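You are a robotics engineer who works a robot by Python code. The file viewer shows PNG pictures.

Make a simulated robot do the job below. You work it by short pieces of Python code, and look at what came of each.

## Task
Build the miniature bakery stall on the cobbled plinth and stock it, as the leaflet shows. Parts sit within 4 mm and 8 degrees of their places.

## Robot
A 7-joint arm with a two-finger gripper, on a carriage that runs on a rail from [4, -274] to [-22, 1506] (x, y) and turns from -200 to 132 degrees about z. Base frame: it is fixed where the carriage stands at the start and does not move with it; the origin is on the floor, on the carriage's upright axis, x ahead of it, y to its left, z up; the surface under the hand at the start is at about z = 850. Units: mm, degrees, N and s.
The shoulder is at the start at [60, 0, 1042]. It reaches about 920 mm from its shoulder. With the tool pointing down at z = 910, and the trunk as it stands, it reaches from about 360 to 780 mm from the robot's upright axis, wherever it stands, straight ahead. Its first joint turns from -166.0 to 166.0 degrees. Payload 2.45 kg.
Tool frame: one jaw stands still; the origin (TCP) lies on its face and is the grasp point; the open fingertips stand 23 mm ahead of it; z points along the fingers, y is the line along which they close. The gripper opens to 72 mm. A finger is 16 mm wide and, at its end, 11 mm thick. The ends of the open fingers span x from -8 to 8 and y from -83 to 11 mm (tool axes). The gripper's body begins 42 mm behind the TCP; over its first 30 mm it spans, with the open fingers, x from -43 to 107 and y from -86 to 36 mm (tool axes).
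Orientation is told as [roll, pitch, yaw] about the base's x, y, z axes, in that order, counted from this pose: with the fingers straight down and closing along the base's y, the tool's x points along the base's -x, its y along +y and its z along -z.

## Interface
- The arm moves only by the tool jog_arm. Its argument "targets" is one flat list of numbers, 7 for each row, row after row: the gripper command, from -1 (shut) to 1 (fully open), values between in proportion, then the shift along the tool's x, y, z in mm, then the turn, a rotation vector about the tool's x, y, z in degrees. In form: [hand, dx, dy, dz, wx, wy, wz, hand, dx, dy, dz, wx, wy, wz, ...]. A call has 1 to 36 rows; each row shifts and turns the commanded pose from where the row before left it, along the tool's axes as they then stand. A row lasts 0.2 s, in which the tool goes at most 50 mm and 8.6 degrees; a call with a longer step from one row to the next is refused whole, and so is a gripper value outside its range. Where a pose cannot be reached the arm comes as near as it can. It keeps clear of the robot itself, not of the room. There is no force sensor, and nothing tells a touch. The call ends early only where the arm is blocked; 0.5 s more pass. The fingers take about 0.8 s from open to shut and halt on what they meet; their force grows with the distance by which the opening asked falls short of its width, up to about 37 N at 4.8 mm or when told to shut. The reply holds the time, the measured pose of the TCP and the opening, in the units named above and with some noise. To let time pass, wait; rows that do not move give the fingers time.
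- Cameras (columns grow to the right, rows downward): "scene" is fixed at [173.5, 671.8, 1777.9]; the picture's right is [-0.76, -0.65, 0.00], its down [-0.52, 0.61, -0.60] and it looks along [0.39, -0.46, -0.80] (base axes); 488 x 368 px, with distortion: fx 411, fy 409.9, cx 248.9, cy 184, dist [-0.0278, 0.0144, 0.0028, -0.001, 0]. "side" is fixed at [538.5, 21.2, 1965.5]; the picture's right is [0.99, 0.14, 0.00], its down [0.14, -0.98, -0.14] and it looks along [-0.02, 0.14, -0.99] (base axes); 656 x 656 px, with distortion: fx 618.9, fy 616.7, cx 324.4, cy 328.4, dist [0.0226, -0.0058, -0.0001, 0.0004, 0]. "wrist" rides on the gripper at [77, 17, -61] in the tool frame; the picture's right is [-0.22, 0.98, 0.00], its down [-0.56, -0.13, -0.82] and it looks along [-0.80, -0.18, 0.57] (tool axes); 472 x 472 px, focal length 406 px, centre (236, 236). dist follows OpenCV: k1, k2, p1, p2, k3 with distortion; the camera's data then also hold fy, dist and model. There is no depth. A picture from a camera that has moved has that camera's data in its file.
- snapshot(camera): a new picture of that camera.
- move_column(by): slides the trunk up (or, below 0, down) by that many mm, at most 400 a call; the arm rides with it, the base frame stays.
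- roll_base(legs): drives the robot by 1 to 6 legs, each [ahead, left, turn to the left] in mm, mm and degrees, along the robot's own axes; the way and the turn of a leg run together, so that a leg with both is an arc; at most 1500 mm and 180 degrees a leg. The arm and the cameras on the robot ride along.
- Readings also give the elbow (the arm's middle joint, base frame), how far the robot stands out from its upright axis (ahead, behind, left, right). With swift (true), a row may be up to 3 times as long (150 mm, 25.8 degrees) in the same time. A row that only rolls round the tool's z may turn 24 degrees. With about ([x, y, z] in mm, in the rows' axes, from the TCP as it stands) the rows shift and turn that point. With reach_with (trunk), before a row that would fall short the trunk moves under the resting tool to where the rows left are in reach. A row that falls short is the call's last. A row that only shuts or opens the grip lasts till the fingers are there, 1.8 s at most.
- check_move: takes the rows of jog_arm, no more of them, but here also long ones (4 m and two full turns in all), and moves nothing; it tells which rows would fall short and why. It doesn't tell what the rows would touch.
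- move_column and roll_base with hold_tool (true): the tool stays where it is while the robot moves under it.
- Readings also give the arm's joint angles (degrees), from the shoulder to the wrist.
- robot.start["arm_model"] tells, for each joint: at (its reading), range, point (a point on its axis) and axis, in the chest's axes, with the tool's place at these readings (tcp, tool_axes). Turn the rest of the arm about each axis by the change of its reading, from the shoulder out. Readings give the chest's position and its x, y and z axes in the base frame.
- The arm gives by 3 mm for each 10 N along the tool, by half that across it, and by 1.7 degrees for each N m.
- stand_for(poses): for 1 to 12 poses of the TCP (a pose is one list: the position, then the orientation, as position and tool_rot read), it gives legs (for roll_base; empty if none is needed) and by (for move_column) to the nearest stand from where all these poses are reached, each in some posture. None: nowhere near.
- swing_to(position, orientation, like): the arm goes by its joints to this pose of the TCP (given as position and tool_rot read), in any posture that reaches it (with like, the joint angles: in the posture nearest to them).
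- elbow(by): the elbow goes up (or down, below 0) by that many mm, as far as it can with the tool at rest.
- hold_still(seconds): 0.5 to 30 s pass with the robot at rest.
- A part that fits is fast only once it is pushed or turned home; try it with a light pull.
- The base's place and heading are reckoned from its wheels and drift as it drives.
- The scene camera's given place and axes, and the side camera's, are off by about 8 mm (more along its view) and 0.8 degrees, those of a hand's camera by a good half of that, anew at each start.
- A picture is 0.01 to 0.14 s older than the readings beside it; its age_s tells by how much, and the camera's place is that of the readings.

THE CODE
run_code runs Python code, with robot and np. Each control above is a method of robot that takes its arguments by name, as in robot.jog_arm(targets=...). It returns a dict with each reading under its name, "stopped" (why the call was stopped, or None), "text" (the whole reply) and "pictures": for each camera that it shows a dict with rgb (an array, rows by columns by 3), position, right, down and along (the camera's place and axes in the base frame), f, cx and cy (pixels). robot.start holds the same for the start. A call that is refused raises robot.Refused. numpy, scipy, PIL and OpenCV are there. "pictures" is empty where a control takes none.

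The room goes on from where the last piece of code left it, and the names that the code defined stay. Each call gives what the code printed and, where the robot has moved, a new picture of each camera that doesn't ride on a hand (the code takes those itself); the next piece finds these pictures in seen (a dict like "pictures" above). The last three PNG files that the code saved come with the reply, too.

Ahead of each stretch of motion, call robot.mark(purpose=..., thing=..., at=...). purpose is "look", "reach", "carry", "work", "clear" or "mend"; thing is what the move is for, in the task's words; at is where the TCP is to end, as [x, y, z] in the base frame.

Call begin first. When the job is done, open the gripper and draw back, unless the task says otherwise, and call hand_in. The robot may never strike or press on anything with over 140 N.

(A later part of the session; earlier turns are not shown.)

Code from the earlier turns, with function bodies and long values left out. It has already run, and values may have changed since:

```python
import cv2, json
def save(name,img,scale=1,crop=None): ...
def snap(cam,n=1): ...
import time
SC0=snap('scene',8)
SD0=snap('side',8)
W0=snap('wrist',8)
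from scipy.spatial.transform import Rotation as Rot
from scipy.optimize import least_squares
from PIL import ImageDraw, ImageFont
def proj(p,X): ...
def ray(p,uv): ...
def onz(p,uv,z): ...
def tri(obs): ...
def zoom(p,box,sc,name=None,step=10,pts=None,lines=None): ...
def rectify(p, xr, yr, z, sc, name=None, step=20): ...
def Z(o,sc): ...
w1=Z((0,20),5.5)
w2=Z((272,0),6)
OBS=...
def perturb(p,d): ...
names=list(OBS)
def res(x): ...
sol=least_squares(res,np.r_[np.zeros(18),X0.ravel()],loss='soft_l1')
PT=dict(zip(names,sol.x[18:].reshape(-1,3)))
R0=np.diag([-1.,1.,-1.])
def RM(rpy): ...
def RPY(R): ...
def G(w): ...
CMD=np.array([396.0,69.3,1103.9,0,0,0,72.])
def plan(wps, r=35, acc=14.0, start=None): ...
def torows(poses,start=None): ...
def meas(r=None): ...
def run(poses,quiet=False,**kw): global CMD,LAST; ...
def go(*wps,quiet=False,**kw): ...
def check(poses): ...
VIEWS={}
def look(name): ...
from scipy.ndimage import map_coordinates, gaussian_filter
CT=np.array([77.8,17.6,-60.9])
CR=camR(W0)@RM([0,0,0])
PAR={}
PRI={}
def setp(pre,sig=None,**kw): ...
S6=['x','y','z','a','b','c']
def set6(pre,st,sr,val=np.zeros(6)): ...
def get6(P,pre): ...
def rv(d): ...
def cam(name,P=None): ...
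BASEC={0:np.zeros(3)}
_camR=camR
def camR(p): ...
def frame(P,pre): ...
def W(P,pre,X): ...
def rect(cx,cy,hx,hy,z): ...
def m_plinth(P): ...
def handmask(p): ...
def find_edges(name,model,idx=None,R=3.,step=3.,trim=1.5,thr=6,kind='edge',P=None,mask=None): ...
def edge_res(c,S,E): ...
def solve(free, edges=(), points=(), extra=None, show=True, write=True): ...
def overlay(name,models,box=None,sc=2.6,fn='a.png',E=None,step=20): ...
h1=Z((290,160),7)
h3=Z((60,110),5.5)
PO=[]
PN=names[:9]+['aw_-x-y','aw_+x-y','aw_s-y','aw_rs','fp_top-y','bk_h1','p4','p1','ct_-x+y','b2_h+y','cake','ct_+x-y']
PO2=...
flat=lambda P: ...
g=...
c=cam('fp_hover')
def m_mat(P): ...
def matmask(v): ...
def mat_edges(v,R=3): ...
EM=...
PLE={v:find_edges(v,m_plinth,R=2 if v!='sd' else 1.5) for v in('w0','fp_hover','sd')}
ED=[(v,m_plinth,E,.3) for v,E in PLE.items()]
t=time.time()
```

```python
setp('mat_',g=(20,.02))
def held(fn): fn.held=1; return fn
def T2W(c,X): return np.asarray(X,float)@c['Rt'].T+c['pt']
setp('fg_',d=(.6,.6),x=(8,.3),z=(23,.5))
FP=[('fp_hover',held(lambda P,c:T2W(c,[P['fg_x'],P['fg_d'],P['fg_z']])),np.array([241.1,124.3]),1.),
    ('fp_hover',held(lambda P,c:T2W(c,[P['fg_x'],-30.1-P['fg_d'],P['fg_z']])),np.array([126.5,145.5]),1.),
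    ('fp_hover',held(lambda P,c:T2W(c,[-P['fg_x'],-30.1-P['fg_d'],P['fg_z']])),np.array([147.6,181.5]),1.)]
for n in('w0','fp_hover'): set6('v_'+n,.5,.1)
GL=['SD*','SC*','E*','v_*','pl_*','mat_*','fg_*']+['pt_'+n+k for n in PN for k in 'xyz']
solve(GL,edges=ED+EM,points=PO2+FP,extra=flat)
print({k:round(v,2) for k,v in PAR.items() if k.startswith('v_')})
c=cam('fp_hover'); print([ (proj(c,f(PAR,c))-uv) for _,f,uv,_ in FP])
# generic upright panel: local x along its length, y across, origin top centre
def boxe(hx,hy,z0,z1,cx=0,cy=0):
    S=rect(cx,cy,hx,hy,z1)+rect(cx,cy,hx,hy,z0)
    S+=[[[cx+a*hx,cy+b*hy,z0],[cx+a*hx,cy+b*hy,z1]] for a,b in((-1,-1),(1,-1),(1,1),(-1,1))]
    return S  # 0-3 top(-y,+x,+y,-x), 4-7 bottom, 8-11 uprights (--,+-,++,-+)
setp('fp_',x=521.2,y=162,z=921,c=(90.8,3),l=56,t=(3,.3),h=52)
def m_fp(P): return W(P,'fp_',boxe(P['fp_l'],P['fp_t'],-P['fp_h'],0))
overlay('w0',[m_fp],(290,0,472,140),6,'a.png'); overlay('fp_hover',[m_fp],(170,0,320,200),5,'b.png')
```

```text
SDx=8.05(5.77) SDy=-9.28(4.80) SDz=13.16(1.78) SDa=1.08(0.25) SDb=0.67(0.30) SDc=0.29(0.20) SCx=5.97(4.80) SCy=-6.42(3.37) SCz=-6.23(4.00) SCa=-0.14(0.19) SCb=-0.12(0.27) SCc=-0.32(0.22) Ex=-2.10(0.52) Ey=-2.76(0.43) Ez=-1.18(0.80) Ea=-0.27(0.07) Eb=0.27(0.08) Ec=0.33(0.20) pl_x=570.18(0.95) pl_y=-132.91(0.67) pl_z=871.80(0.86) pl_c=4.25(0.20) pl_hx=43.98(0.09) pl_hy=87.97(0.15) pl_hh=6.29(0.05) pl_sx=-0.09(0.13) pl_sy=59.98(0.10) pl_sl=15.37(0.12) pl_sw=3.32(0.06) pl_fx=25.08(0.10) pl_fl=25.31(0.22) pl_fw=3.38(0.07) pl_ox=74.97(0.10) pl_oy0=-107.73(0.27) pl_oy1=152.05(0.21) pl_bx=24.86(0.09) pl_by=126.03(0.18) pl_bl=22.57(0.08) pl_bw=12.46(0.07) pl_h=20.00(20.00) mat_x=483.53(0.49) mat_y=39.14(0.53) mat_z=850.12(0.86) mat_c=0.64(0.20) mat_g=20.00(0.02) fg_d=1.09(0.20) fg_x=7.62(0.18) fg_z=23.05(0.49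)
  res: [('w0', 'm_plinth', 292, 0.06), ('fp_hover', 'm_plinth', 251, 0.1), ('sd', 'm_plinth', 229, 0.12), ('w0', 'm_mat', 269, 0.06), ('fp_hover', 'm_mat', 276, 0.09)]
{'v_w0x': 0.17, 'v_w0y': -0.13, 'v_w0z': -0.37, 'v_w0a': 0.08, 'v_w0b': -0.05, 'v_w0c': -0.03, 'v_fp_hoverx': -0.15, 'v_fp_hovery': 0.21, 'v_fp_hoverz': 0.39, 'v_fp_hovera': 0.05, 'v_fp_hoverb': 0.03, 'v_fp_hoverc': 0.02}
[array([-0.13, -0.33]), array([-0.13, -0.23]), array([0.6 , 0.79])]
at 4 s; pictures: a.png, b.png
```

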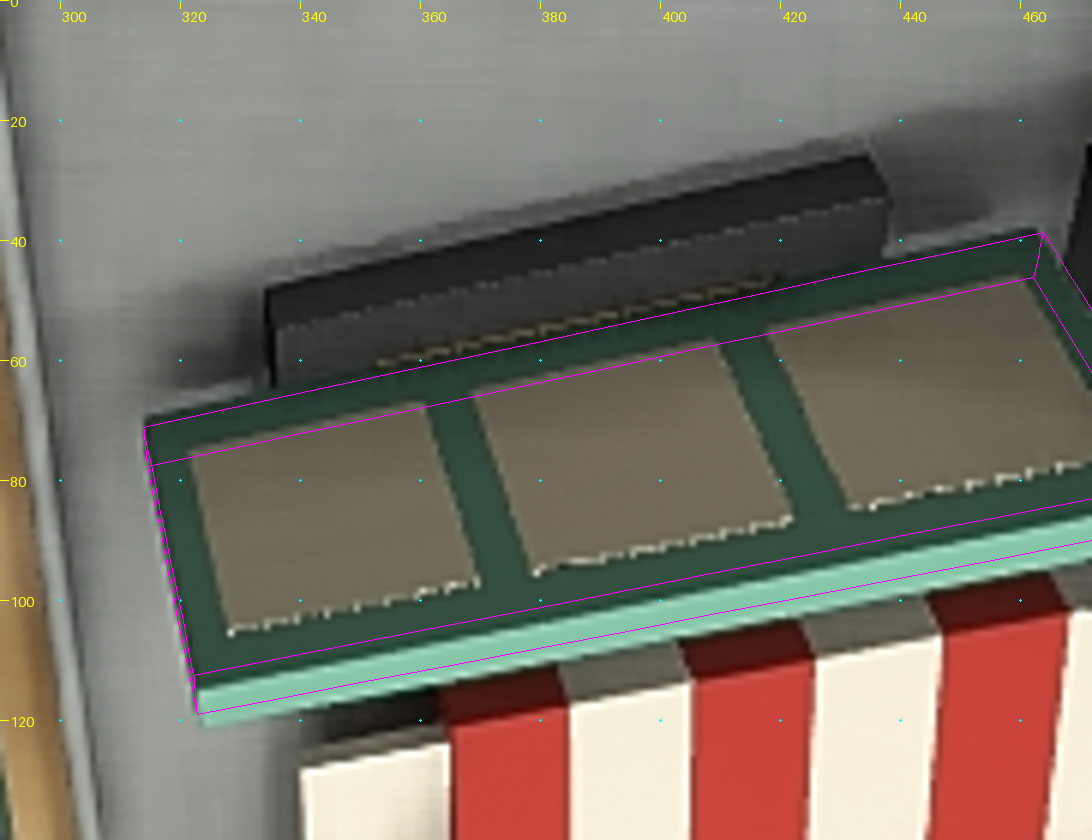

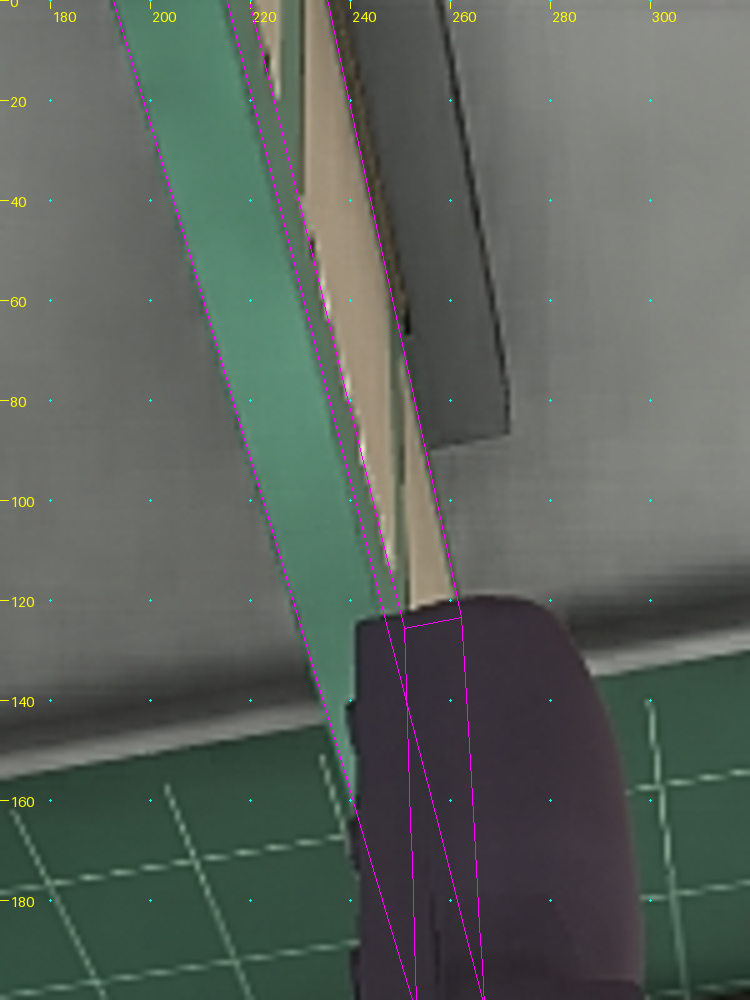

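```python
PAR['fp_z']=923; PAR['fp_h']=55
setp('fp_',a=(0,1),b=(0,.5))
for R_ in(2.5,1.5):
    EF=[('w0',m_fp,find_edges('w0',m_fp,[0,2,3,6,10,11],R=R_),.3),('fp_hover',m_fp,find_edges('fp_hover',m_fp,[0,2],R=R_+1.5),.3),('sd',m_fp,find_edges('sd',m_fp,[0,2],R=1.5),.5)]
    solve(['fp_*'],edges=EF)
c=cam('w0')
def onplane(c,uv,p0,n):
    d=ray(c,uv); t=((np.asarray(p0)-c['position'])@n)/(d@n); return (c['position']+d*t[:,None]).squeeze()
R,t=frame(PAR,'fp_')
for uv in [w2(487,364),w2(886,280),w2(385,328),w2(996,197),w2(374,289)]:
    print(R.T@(onplane(c,uv,t+R[:,1]*3,R[:,1])-t), R.T@(onplane(c,uv,t+R[:,1]*10.5,R[:,1])-t))
overlay('w0',[m_fp],(290,0,472,140),6,'a.png',EF[0][2]); overlay('fp_hover',[m_fp],(170,0,320,200),5,'b.png',EF[1][2])
CAM={v:cam(v) for v in('sd','sc','w0','fp_hover')}
for n in names:
    PT[n],e=tri([(CAM[v],np.array(uv)) for v,uv in OBS[n].items()])
    print(n,PT[n],end='; ')
```

```text
fp_x=521.46(0.05) fp_y=162.06(0.30) fp_z=923.63(0.10) fp_c=90.81(0.13) fp_l=56.46(0.25) fp_t=2.78(0.03) fp_h=59.03(1.35) fp_a=-1.18(0.85) fp_b=-0.16(0.18)
  res: [('w0', 'm_fp', 158, 0.16), ('fp_hover', 'm_fp', 70, 0.27), ('sd', 'm_fp', 40, 0.23)]
fp_x=521.47(0.04) fp_y=162.15(0.28) fp_z=923.63(0.10) fp_c=90.76(0.12) fp_l=56.51(0.24) fp_t=2.78(0.03) fp_h=59.43(1.33) fp_a=-1.44(0.82) fp_b=-0.12(0.18)
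  res: [('w0', 'm_fp', 159, 0.16), ('fp_hover', 'm_fp', 87, 0.23), ('sd', 'm_fp', 40, 0.21)]
[-24.63   3.   -59.89] [-26.53  10.5  -48.  ]
[ 25.63   3.   -59.42] [ 21.78  10.5  -47.55]
[-36.02   3.   -73.66] [-37.49  10.5  -61.24]
[ 42.72   3.   -72.84] [ 38.21  10.5  -60.45]
[-36.07   3.   -83.92] [-37.53  10.5  -71.1 ]
pl_BR [484.13  13.35 870.98]; pl_FR [633.47  24.7  871.22]; pl_FL [ 651.81 -235.02  872.43]; hBR [519.74 -48.16 872.32]; hFR [607.68 -41.78 872.05]; hFL [ 620.68 -217.32  871.92]; sR [565.74 -72.92 871.93]; sL [ 574.61 -192.89  871.67]; sF [ 595.27 -131.02  871.87]; aw_-x-y [583.23 125.33 868.07]; aw_+x-y [693.25 127.1  868.78]; aw_-x+y [580.5  327.16 866.67]; aw_+x+y [691.25 327.83 868.7 ]; aw_s-y [637.57 138.35 868.94]; aw_s+y [636.04 314.96 868.28]; aw_rs [637.21 226.47 898.4 ]; fp_top-y [522.58 105.59 923.53]; fp_top+y [520.93 217.92 923.55]; sp1_-x [492.31 239.59 923.53]; sp1_+x [548.74 240.5  923.13]; sp2_-x [491.87 283.89 924.17]; sp2_+x [548.33 285.1  924.2 ]; sp1_t [521.13 240.25 931.03]; sp2_t [520.38 284.7  931.17]; b1_h-x [475.37 332.66 866.48]; b1_h+x [563.45 333.74 865.91]; b1_t [519.9  332.65 871.21]; bk_h1 [419.45 124.01 888.8 ]; bk_h2 [439.89 115.94 889.64]; cake [413.87  70.66 871.02]; yellow [405.52   4.47 870.74]; bread [447.87 174.07 876.92]; ct_-x-y [490.01 409.11 864.18]; ct_+x-y [558.74 409.39 865.06]; ct_-x+y [488.42 553.2  865.85]; ct_+x+y [556.96 554.42 864.51]; ct_s-y [524.32 421.26 865.04]; ct_s+y [522.96 541.93 865.32]; p1 [ 668.06  398.36 1013.57]; p2 [ 667.47  444.61 1014.15]; p3 [ 667.1   491.22 1013.27]; p4 [ 666.42  537.63 1013.39]; b2_h+y [773.85 633.55 859.55]; b2_h-y [807.88 551.27 860.97]; bg1 [609.33 490.26 925.94]; bg2 [608.77 534.94 923.5 ]; sg-y [611.55 375.39 884.3 ]; sg+y [610.15 438.39 888.49]; cr1a [411.38 352.48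 864.17]; cr1b [449.7  334.1  863.39]; cr1c [436.87 305.   865.58]; cr1d [398.75 322.63 867.19]; cr3a [648.94 671.03 864.82]; cr3b [681.06 675.78 865.03]; cr3c [686.28 636.17 859.85]; cr3d [653.97 631.55 859.58]; mat [662.43  80.76 849.77];
at 4 s; pictures: a.png, b.png
```

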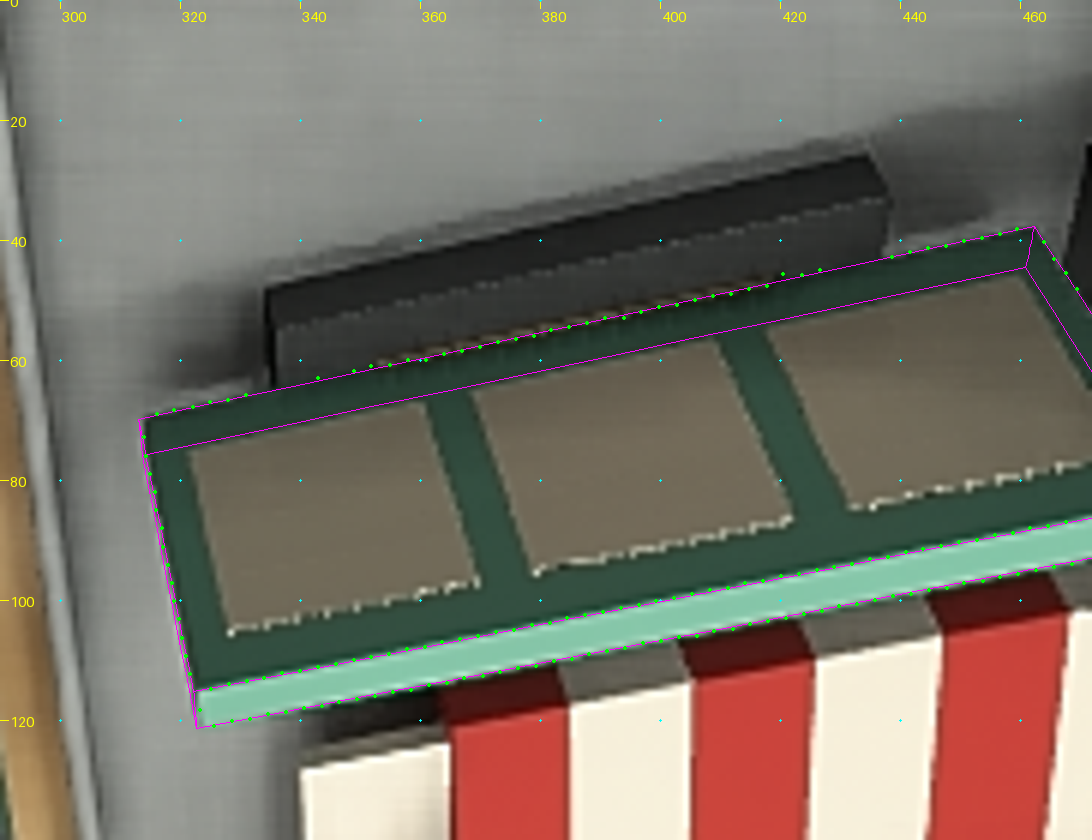

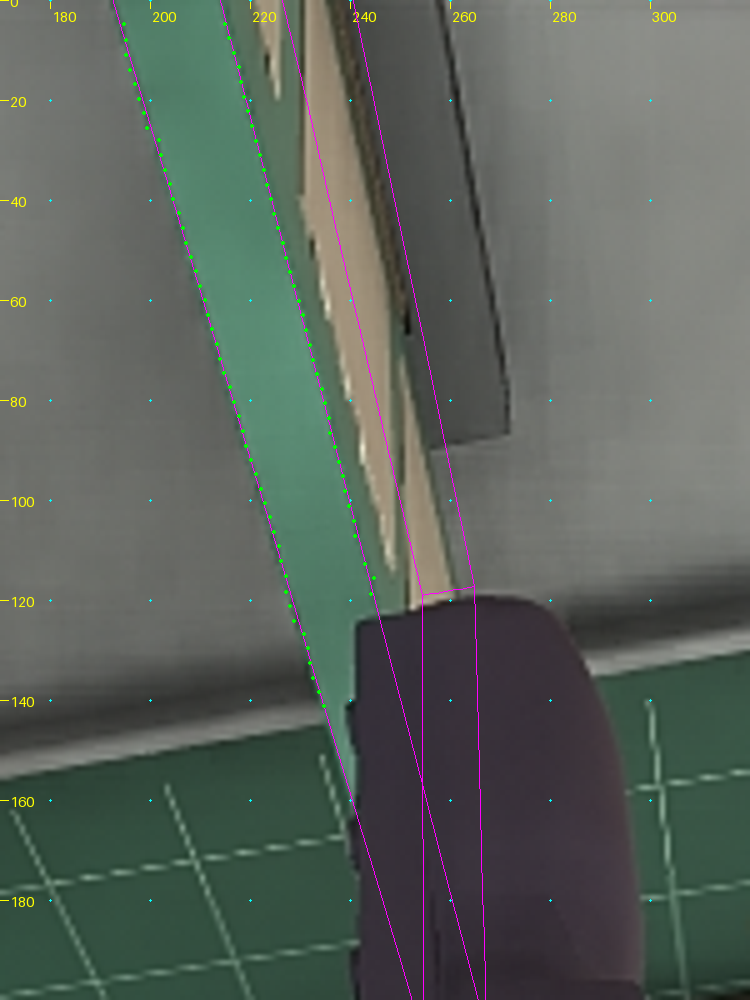

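```python
PAR['fp_a']=0; PAR['fp_h']=57
EF[1]=('fp_hover',m_fp,find_edges('fp_hover',m_fp,[0,2,4],R=2.5),.3)
solve(['fp_*'],edges=EF)
def tpose(name):
    c=cam(name); return np.r_[c['pt'],RPY(c['Rt'])]
for n in('w0','fp_hover'): print(n,tpose(n),tpose(n)-VIEWS[n]['cmd'][:6],tpose(n)-VIEWS[n]['tcp'][:6])
OFF=tpose('fp_hover')-CMD[:6]      # true minus commanded
def C(p,w,off=None):
    return np.r_[np.asarray(p,float)-(OFF if off is None else off),w]
def tl(pose,d):   # shift a pose along its tool axes
    q=np.array(pose,float); q[:3]+=RM(q[3:6])@np.asarray(d,float); return q
yaw=PAR['fp_c']-180
gp=tl([PAR['fp_x'],PAR['fp_y'],920,0,0,yaw],[0,3,0]); print(gp)
robot.mark(purpose='reach',thing='counter front panel',at=list(map(float,gp[:3])))
ps=plan([(C(tl(gp,[0,3,-12]),18),25,10),(C(tl(gp,[0,.2,0]),14),10)])
ps=np.vstack([ps,C(tl(gp,[0,.2,0]),0)])
r=run(ps)
p=look('fp_grip'); set6('v_fp_grip',.5,.1); overlay('fp_grip',[m_fp,m_plinth])
```

```text
fp_x=521.45(0.04) fp_y=161.64(0.15) fp_z=923.63(0.11) fp_c=90.71(0.10) fp_l=56.04(0.11) fp_t=2.77(0.03) fp_h=56.60(0.24) fp_a=0.44(0.09) fp_b=-0.04(0.17)
  res: [('w0', 'm_fp', 159, 0.23), ('fp_hover', 'm_fp', 124, 0.19), ('sd', 'm_fp', 40, 0.21)]
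w0 [ 395.37   70.37 1103.63    0.08   -0.05   -0.03] [-0.63  1.07 -0.27  0.08 -0.05 -0.03] [-0.63  1.07 -0.27  0.08 -0.05 -0.03]
fp_hover [526.05 166.38 974.36  -0.24   0.06 -89.22] [-0.95  0.38 -0.64 -0.24  0.06 -0.22] [-0.45 -0.02  0.66 -0.04 -0.14 -0.02]
[524.45 161.68 920.     0.     0.   -89.29]
t 5.5 rows 5 meas [524.7 160.5 921.2   0.    0.  -89.2   6. ] meas-cmd [-0.9  -0.8   0.56 -0.24  0.06 -0.13  6.  ]
fp_grip cam in tool [ 76.46  17.67 -60.5 ] age 0.019
at 5 s; pictures: scene, side, a.png
```

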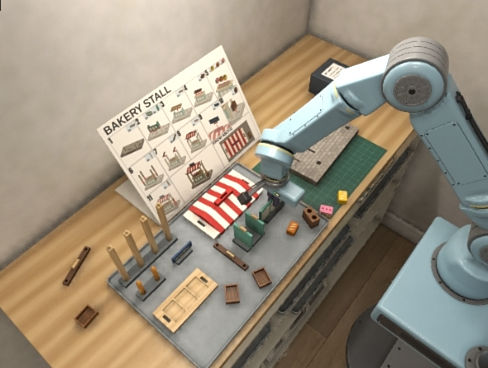

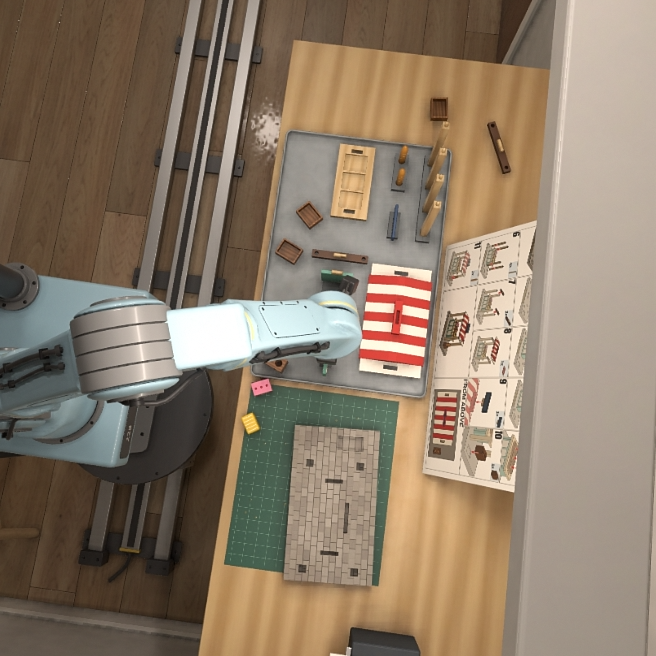

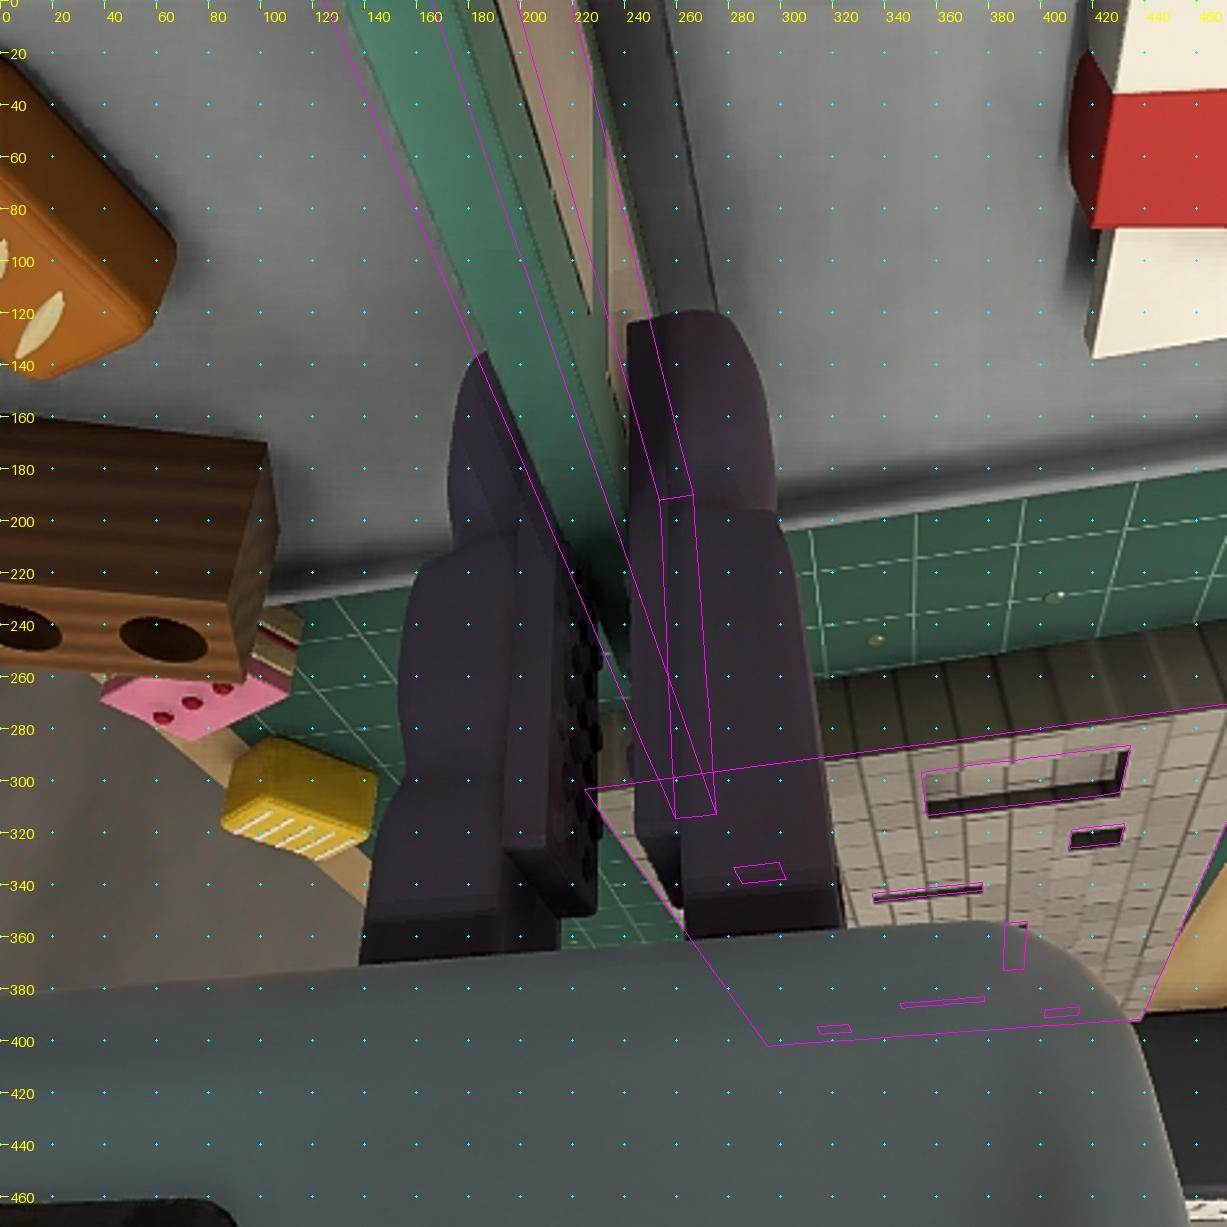

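```python
def Hd(P,c,pre,X): return (W(P,pre,X)@R0)@c['Rt'].T+c['pt']
def inhand_from_world(pre,hpre,view,sig=(1,1,1,1,1,1)):
    c=cam(view); R,t=frame(PAR,pre); U=c['Rt']@R0; Rh=U.T@R; th=U.T@(t-c['pt'])
    yaw=np.degrees(np.arctan2(Rh[1,0],Rh[0,0])); ab=np.degrees(Rot.from_matrix(rv([0,0,-yaw])@Rh).as_rotvec())
    setp(hpre,x=(th[0],sig[0]),y=(th[1],sig[1]),z=(th[2],sig[2]),a=(ab[0],sig[3]),b=(ab[1],sig[4]),c=(yaw,sig[5]))
    print(hpre,get6(PAR,hpre))
def localize(v,Rs=(3,1.5),mat=True,free=None,show=True):
    for R_ in Rs:
        ed=[(v,m_plinth,find_edges(v,m_plinth,R=R_),.3)]+([mat_edges(v,max(R_,2))] if mat else [])
        solve(free or ['v_'+v+k for k in S6],edges=ed,show=2 if (R_==Rs[-1] and show) else 0)
    VE[v]=ed
VE={'w0':[ED[0],EM[0]],'fp_hover':[ED[1],EM[1]],'sd':[ED[2]]}
localize('fp_grip')
def recal(show=True):
    ed=[e for v in VE for e in VE[v]]
    fr=[g for g in GL if g!='v_*']+['v_'+v+k for v in VE for k in S6]
    solve(fr,edges=ed,points=PO2+FP,extra=flat,show=False)
    if show:
        print('E',get6(PAR,'E'),'pl',[round(PAR['pl_'+k],2) for k in 'xyzc'],'mat',[round(PAR['mat_'+k],2) for k in 'xyzc'],'fg',[round(PAR['fg_'+k],2) for k in 'dxz'])
        for v in VE:
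            if 'tcp' in VIEWS[v]: print(' ',v,'v',get6(PAR,'v_'+v),'true-cmd',tpose(v)-VIEWS[v]['cmd'][:6],'true-read',tpose(v)-VIEWS[v]['tcp'][:6])
recal()
solve(['fp_*'],edges=EF)
inhand_from_world('fp_','hfp_','fp_grip',sig=(.3,2,.5,1,.3,1)); PAR['hfp_y']+=1
m_hfp=held(lambda P,c:Hd(P,c,'hfp_',boxe(P['fp_l'],P['fp_t'],-P['fp_h'],0)))
mk=np.zeros((472,472),np.uint8); mk[118:]=1
for R_ in(4,2):
    E=find_edges('fp_grip',m_hfp,[0,2,4],R=R_,mask=mk); solve(['hfp_*'],edges=[('fp_grip',m_hfp,E,.3)])
overlay('fp_grip',[m_hfp],(110,0,300,260),4.5,E=E)
```

```text
v_fp_gripx=-0.28(0.12) v_fp_gripy=1.15(0.16) v_fp_gripz=-0.52(0.17) v_fp_gripa=0.02(0.04) v_fp_gripb=-0.09(0.05) v_fp_gripc=0.04(0.04)
  res: [('fp_grip', 'm_plinth', 171, 0.13), ('fp_grip', 'm_mat', 86, 0.13)]
E [-2.02 -2.61 -1.38 -0.31  0.27  0.45] pl [569.64, -133.37, 872.22, 4.11] mat [483.41, 38.85, 850.54, 0.51] fg [1.13, 7.62, 23.06]
  w0 v [ 0.23 -0.25 -0.21  0.04 -0.06 -0.04] true-cmd [-0.57  0.95 -0.11  0.04 -0.06 -0.04] true-read [-0.57  0.95 -0.11  0.04 -0.06 -0.04]
  fp_hover v [-0.02 -0.31  0.6   0.05  0.06  0.01] true-cmd [-0.82 -0.14 -0.44 -0.27  0.05 -0.23] true-read [-0.32 -0.54  0.86 -0.07 -0.15 -0.03]
  fp_grip v [-0.16  0.65 -0.31  0.01 -0.06  0.03] true-cmd [-1.18 -1.39 -0.22 -0.28  0.14 -0.18] true-read [-0.28 -0.59 -0.78 -0.04  0.08 -0.05]
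fp_x=521.60(0.04) fp_y=161.24(0.15) fp_z=924.03(0.11) fp_c=90.58(0.10) fp_l=56.03(0.11) fp_t=2.77(0.03) fp_h=56.58(0.24) fp_a=0.43(0.09) fp_b=-0.04(0.17)
  res: [('w0', 'm_fp', 159, 0.23), ('fp_hover', 'm_fp', 124, 0.19), ('sd', 'm_fp', 40, 0.22)]
hfp_ [ -1.38  -2.8    3.6    0.4    0.05 179.83]
hfp_x=-1.37(0.30) hfp_y=-1.68(0.14) hfp_z=4.60(0.31) hfp_a=0.95(0.12) hfp_b=-0.21(0.28) hfp_c=179.78(0.16)
  res: [('fp_grip', '<lambda>', 116, 0.14)]
hfp_x=-1.37(0.30) hfp_y=-1.68(0.13) hfp_z=4.61(0.30) hfp_a=0.95(0.11) hfp_b=-0.22(0.28) hfp_c=179.78(0.15)
  res: [('fp_grip', '<lambda>', 118, 0.13)]
at 5 s; pictures: a.png
```

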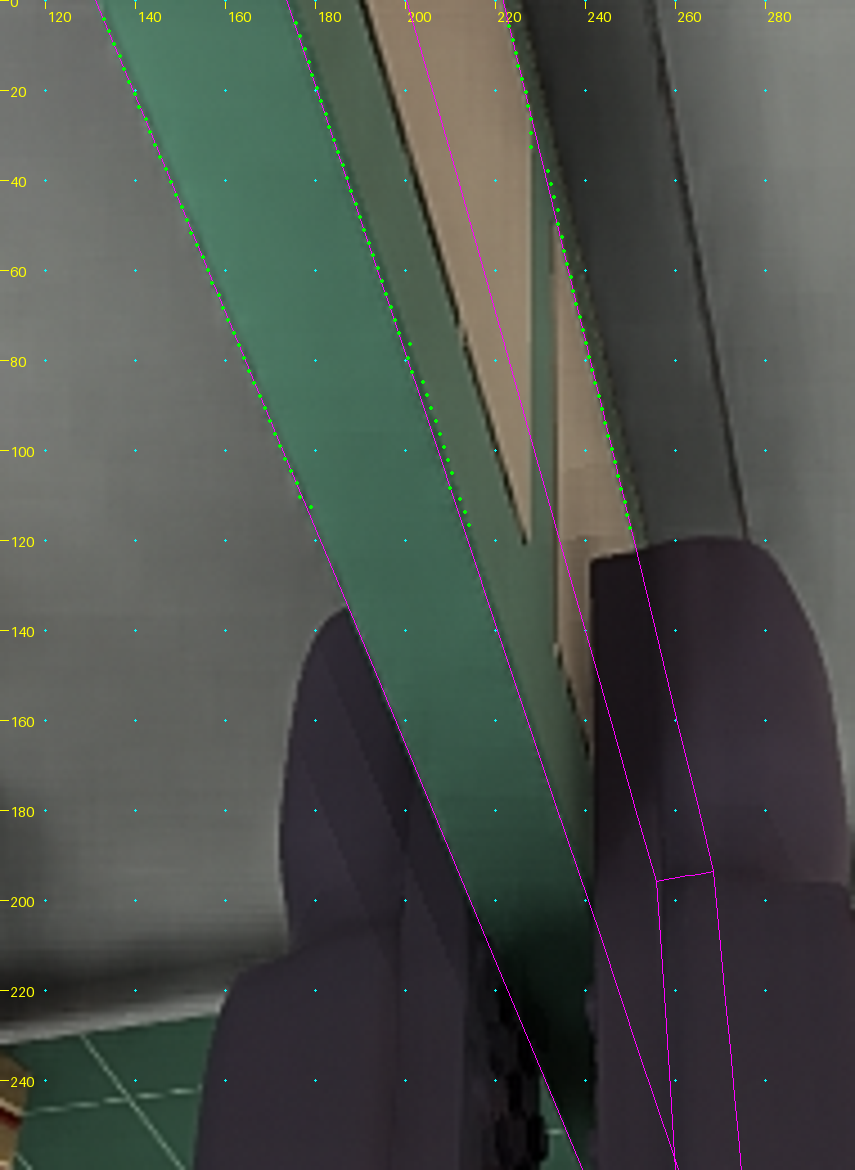

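```python
def tool_for(Rw,tw,hpre,level=False):
    Rh,th=frame(PAR,hpre); U=Rw@Rh.T
    return np.r_[tw-U@th,RPY(U@R0)]
def on_plinth(x,y,z,c): return rv([0,0,PAR['pl_c']+c]),W(PAR,'pl_',[x,y,z])
def up(p,dz):
    q=np.array(p,float); q[2]+=dz; return q
PAR['hfp_a']=.3;PAR['hfp_b']=0;PAR['hfp_z']=4.2;PAR['hfp_y']=-2
tp=tool_for(*on_plinth(25,0,56.6,90),'hfp_'); print(tp)
OFF=np.array([-.9,-.7,-.3,-.25,.1,-.2])
robot.mark(purpose='carry',thing='counter front panel',at=list(map(float,tp[:3])))
r=go((up(CMD,22),14,0),(up(CMD,55),30,25),(C(up(tp,55),0),46,25),(C(up(tp,19),0),20))
p=look('fp_over'); set6('v_fp_over',.5,.1); overlay('fp_over',[m_hfp,m_plinth])
```

```text
[ 596.7  -132.8   924.63    0.3    -0.    -85.67]
t 8.3 rows 12 meas [ 597.9 -131.5  941.3    0.5    0.2  -85.8    6. ] meas-cmd [ 0.3   0.6  -2.63 -0.05  0.3  -0.33  6.  ]
fp_over cam in tool [ 77.3   17.23 -61.28] age 0.031
at 8 s; pictures: scene, side, a.png
```

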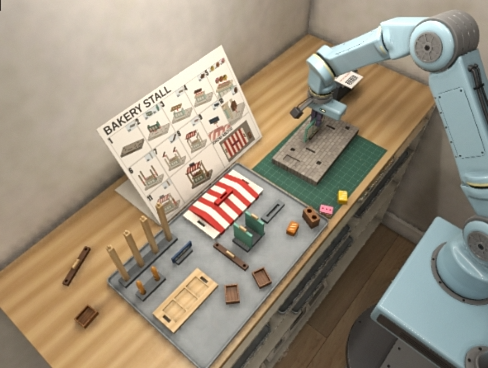

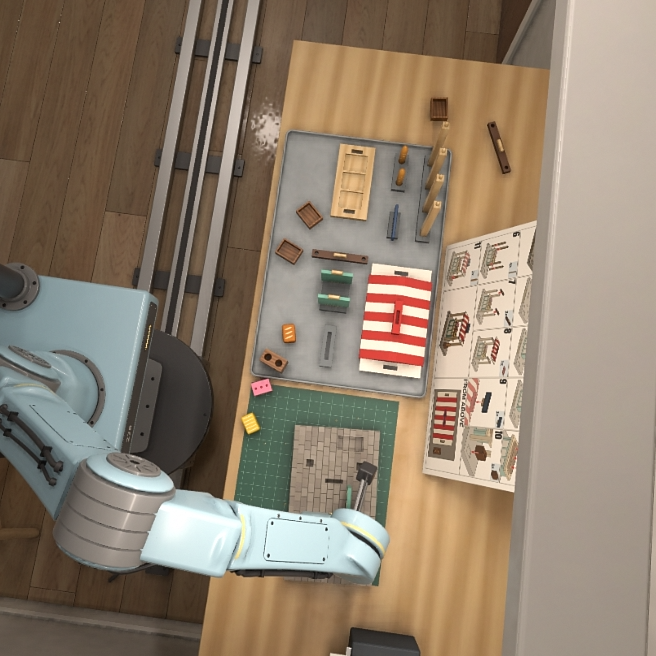

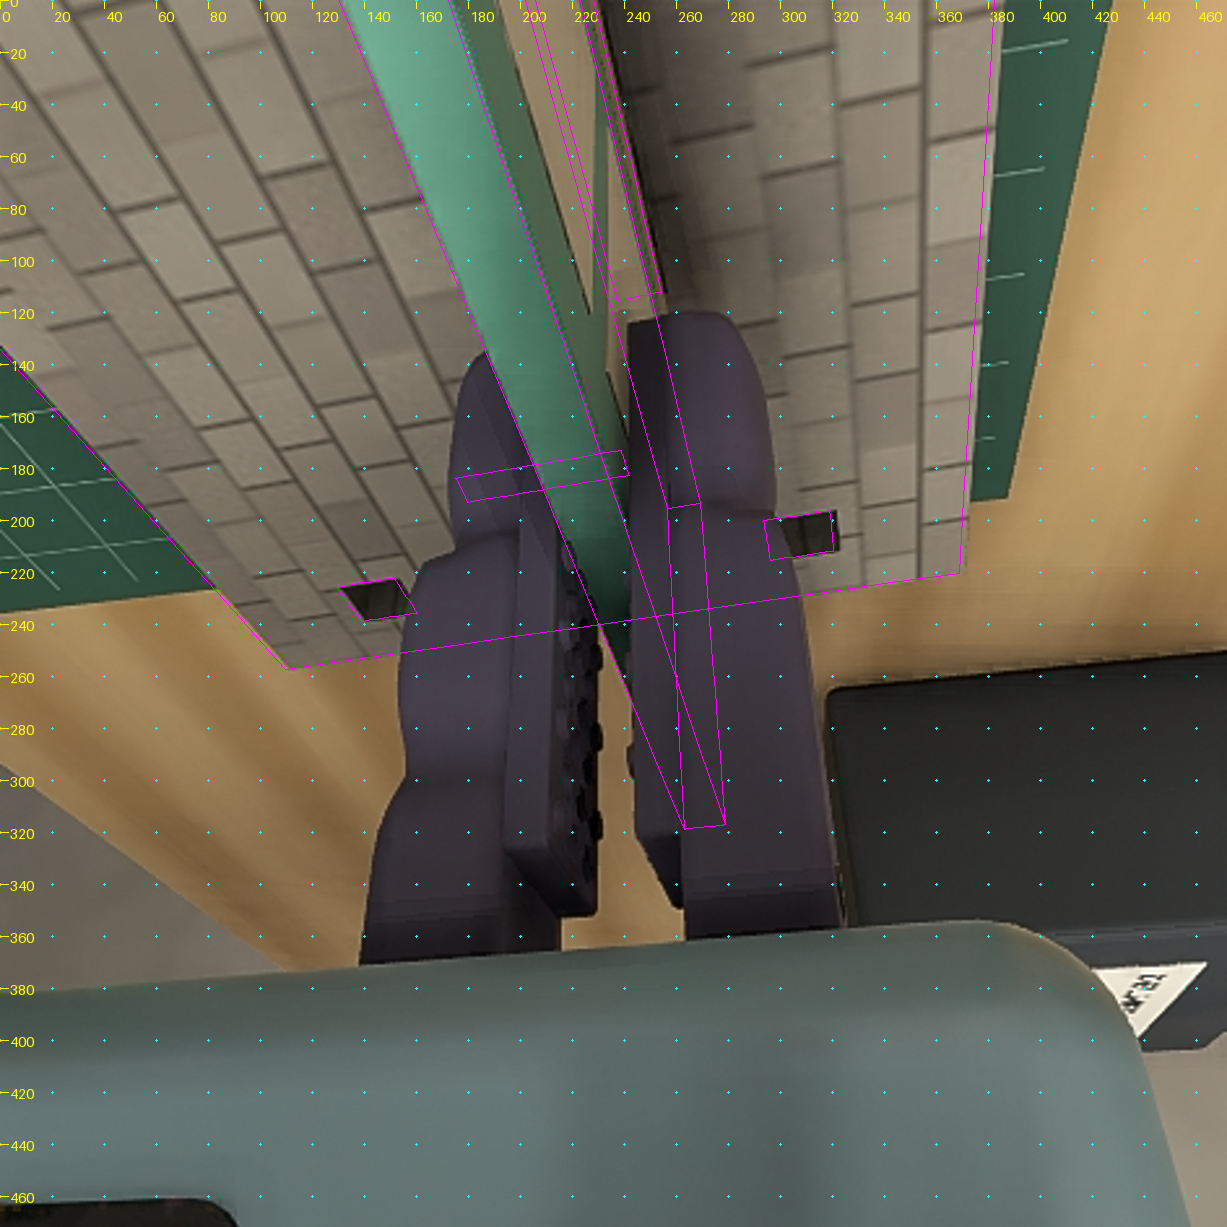

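```python
p=VIEWS['fp_over']; p['occ']=[[[125,0],[236,0],[262,125],[275,320],[255,320]]]; p.pop('_m',None)
localize('fp_over',Rs=(4,2,1.5)); recal()
solve(['fp_*'],edges=EF,show=False)
overlay('fp_over',[],(180,0,290,140),9,'a.png')
overlay('fp_over',[m_hfp,m_plinth],(180,0,290,140),9,'b.png')
def rel(view,hpre,X):
    Rp,tp_=frame(PAR,'pl_'); return (Hd(PAR,cam(view),hpre,X)-tp_)@Rp
print(rel('fp_over','hfp_',[[25,0,-68],[-25,0,-68],[0,0,0]]))
```

```text
v_fp_overx=-1.03(0.19) v_fp_overy=-0.38(0.20) v_fp_overz=-0.57(0.14) v_fp_overa=0.02(0.08) v_fp_overb=0.03(0.06) v_fp_overc=-0.08(0.06)
  res: [('fp_over', 'm_plinth', 47, 0.08), ('fp_over', 'm_mat', 17, 0.2)]
E [-2.08 -2.89 -1.19 -0.3   0.27  0.3 ] pl [570.45, -133.24, 872.21, 4.27] mat [483.73, 38.76, 850.52, 0.67] fg [1.09, 7.63, 23.05]
  w0 v [ 0.34 -0.44 -0.11  0.03 -0.07 -0.03] true-cmd [-0.46  0.76 -0.01  0.03 -0.07 -0.03] true-read [-0.46  0.76 -0.01  0.03 -0.07 -0.03]
  fp_hover v [ 0.02 -0.19  0.74  0.04  0.05  0.03] true-cmd [-0.78 -0.02 -0.29 -0.27  0.04 -0.21] true-read [-0.28 -0.42  1.01 -0.07 -0.16 -0.01]
  fp_grip v [-0.09  0.76 -0.17  0.   -0.07  0.05] true-cmd [-1.11 -1.29 -0.09 -0.28  0.13 -0.16] true-read [-0.21 -0.48 -0.65 -0.03  0.08 -0.03]
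  fp_over v [-0.21 -0.03 -0.36  0.02 -0.   -0.04] true-cmd [-0.28  0.09 -2.69 -0.06  0.37 -0.37] true-read [-0.58 -0.51 -0.05 -0.01  0.07 -0.04]
[[ 25.23  25.91   5.35]
 [ 24.93 -24.09   5.11]
 [ 24.86   0.59  73.23]]
at 8 s; pictures: a.png, b.png
```

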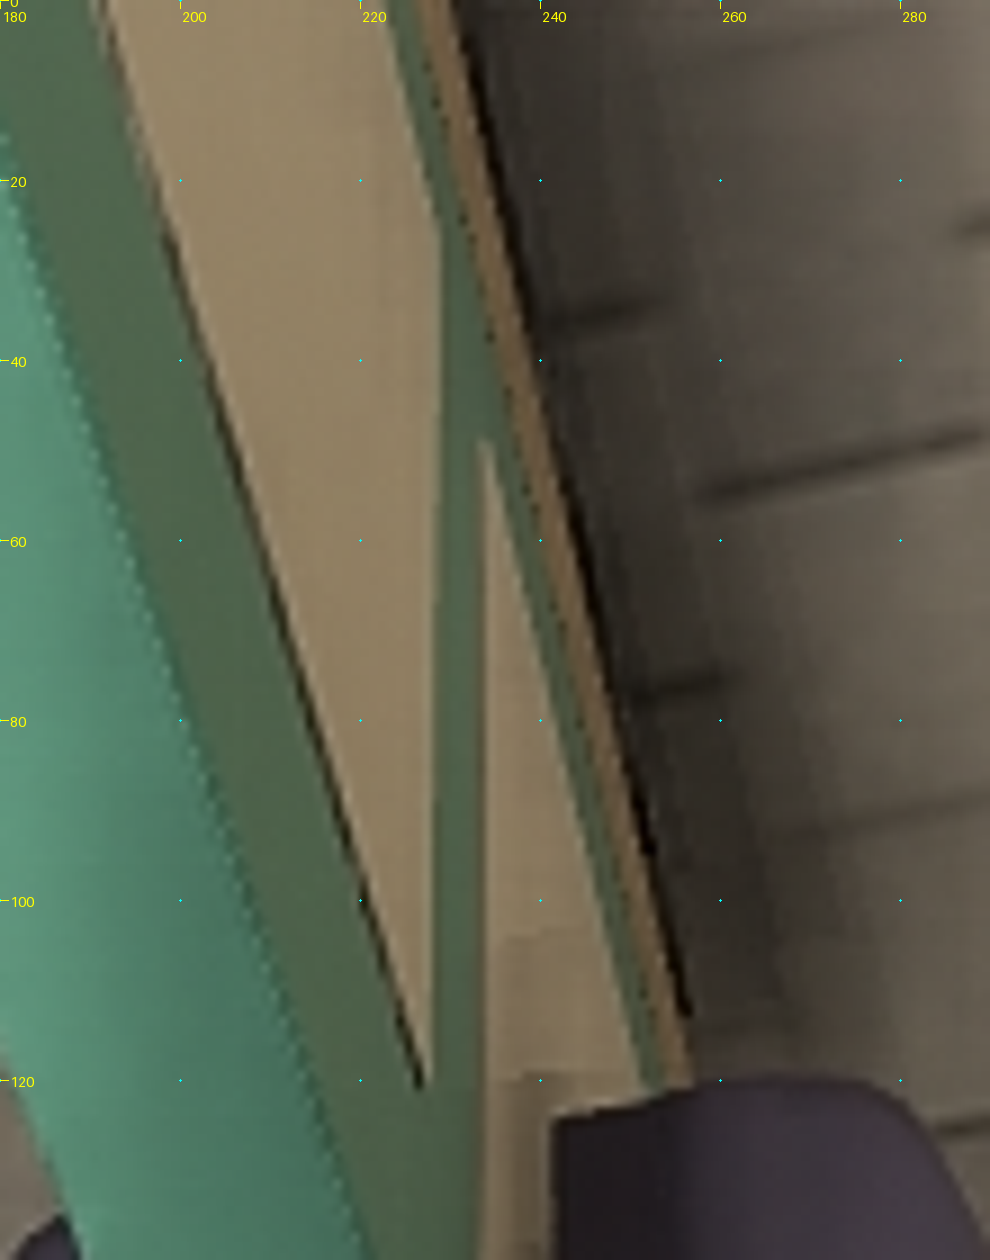

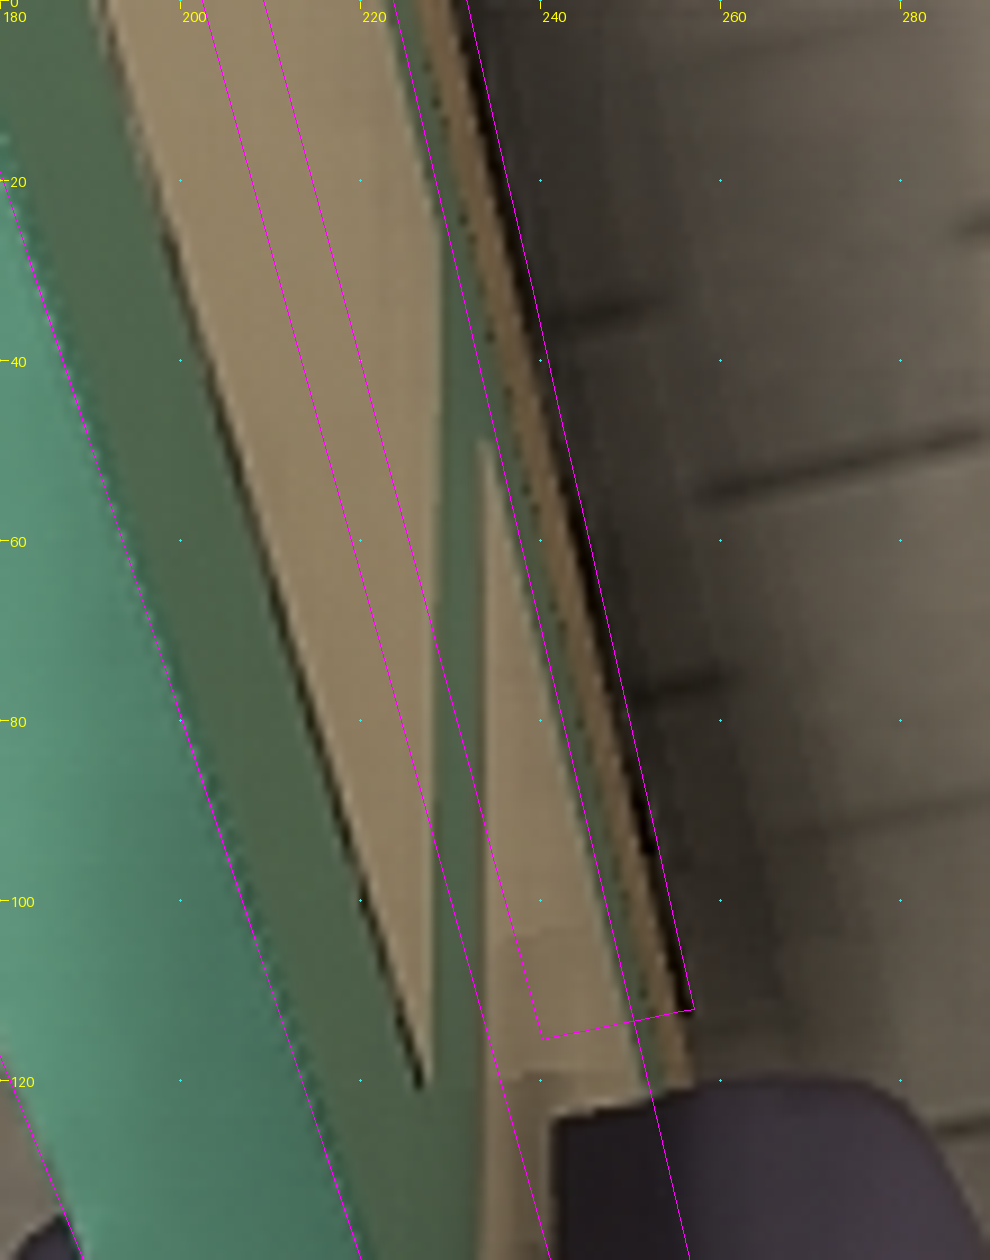

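```python
setp('hfp_',y=(-1.65,1),a=(0,.3),b=(0,.3),z=(4.2,.3))
print(rel('fp_over','hfp_',[[25,0,-68],[-25,0,-68],[0,0,0]]))
tp=tool_for(*on_plinth(25,0,56.6,90),'hfp_'); OFF=tpose('fp_over')-CMD[:6]; OFF[2]=-1.5
print(tp,OFF)
robot.mark(purpose='work',thing='counter front panel',at=list(map(float,tp[:3])))
r=go((C(up(tp,14.5),0),4,1),(C(up(tp,-2),0),5))
p=look('fp_in'); set6('v_fp_in',.5,.1); p['occ']=VIEWS['fp_over']['occ']
localize('fp_in',Rs=(4,2,1.5)); print(tpose('fp_in'),tpose('fp_in')-CMD[:6]); print(rel('fp_in','hfp_',[[25,0,-56.6],[-25,0,-56.6],[0,0,0]]))
overlay('fp_in',[m_hfp,m_plinth])
```

```text
[[ 25.93  25.91   5.35]
 [ 25.64 -24.09   5.11]
 [ 25.21   0.59  73.23]]
[ 597.13 -132.62  924.61    0.      0.    -85.5 ] [-0.28  0.09 -1.5  -0.06  0.37 -0.37]
t 9.6 rows 5 meas [ 598.  -133.1  926.3    0.4    0.   -85.3    6. ] meas-cmd [ 0.59 -0.38  2.19  0.34  0.37 -0.17  6.  ]
fp_in cam in tool [ 78.05  17.68 -61.58] age 0.016
v_fp_inx=-1.06(0.18) v_fp_iny=-0.43(0.19) v_fp_inz=-0.71(0.13) v_fp_ina=0.03(0.08) v_fp_inb=0.04(0.06) v_fp_inc=-0.05(0.07)
  res: [('fp_in', 'm_plinth', 42, 0.09), ('fp_in', 'm_mat', 12, 0.2)]
[ 596.9  -133.29  926.3     0.34    0.02  -85.42] [-0.51 -0.57  2.19  0.28  0.39 -0.29]
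[[ 24.99  24.36   1.69]
 [ 25.06 -25.64   1.68]
 [ 24.69  -0.65  58.28]]
at 10 s; pictures: scene, side, a.png
```

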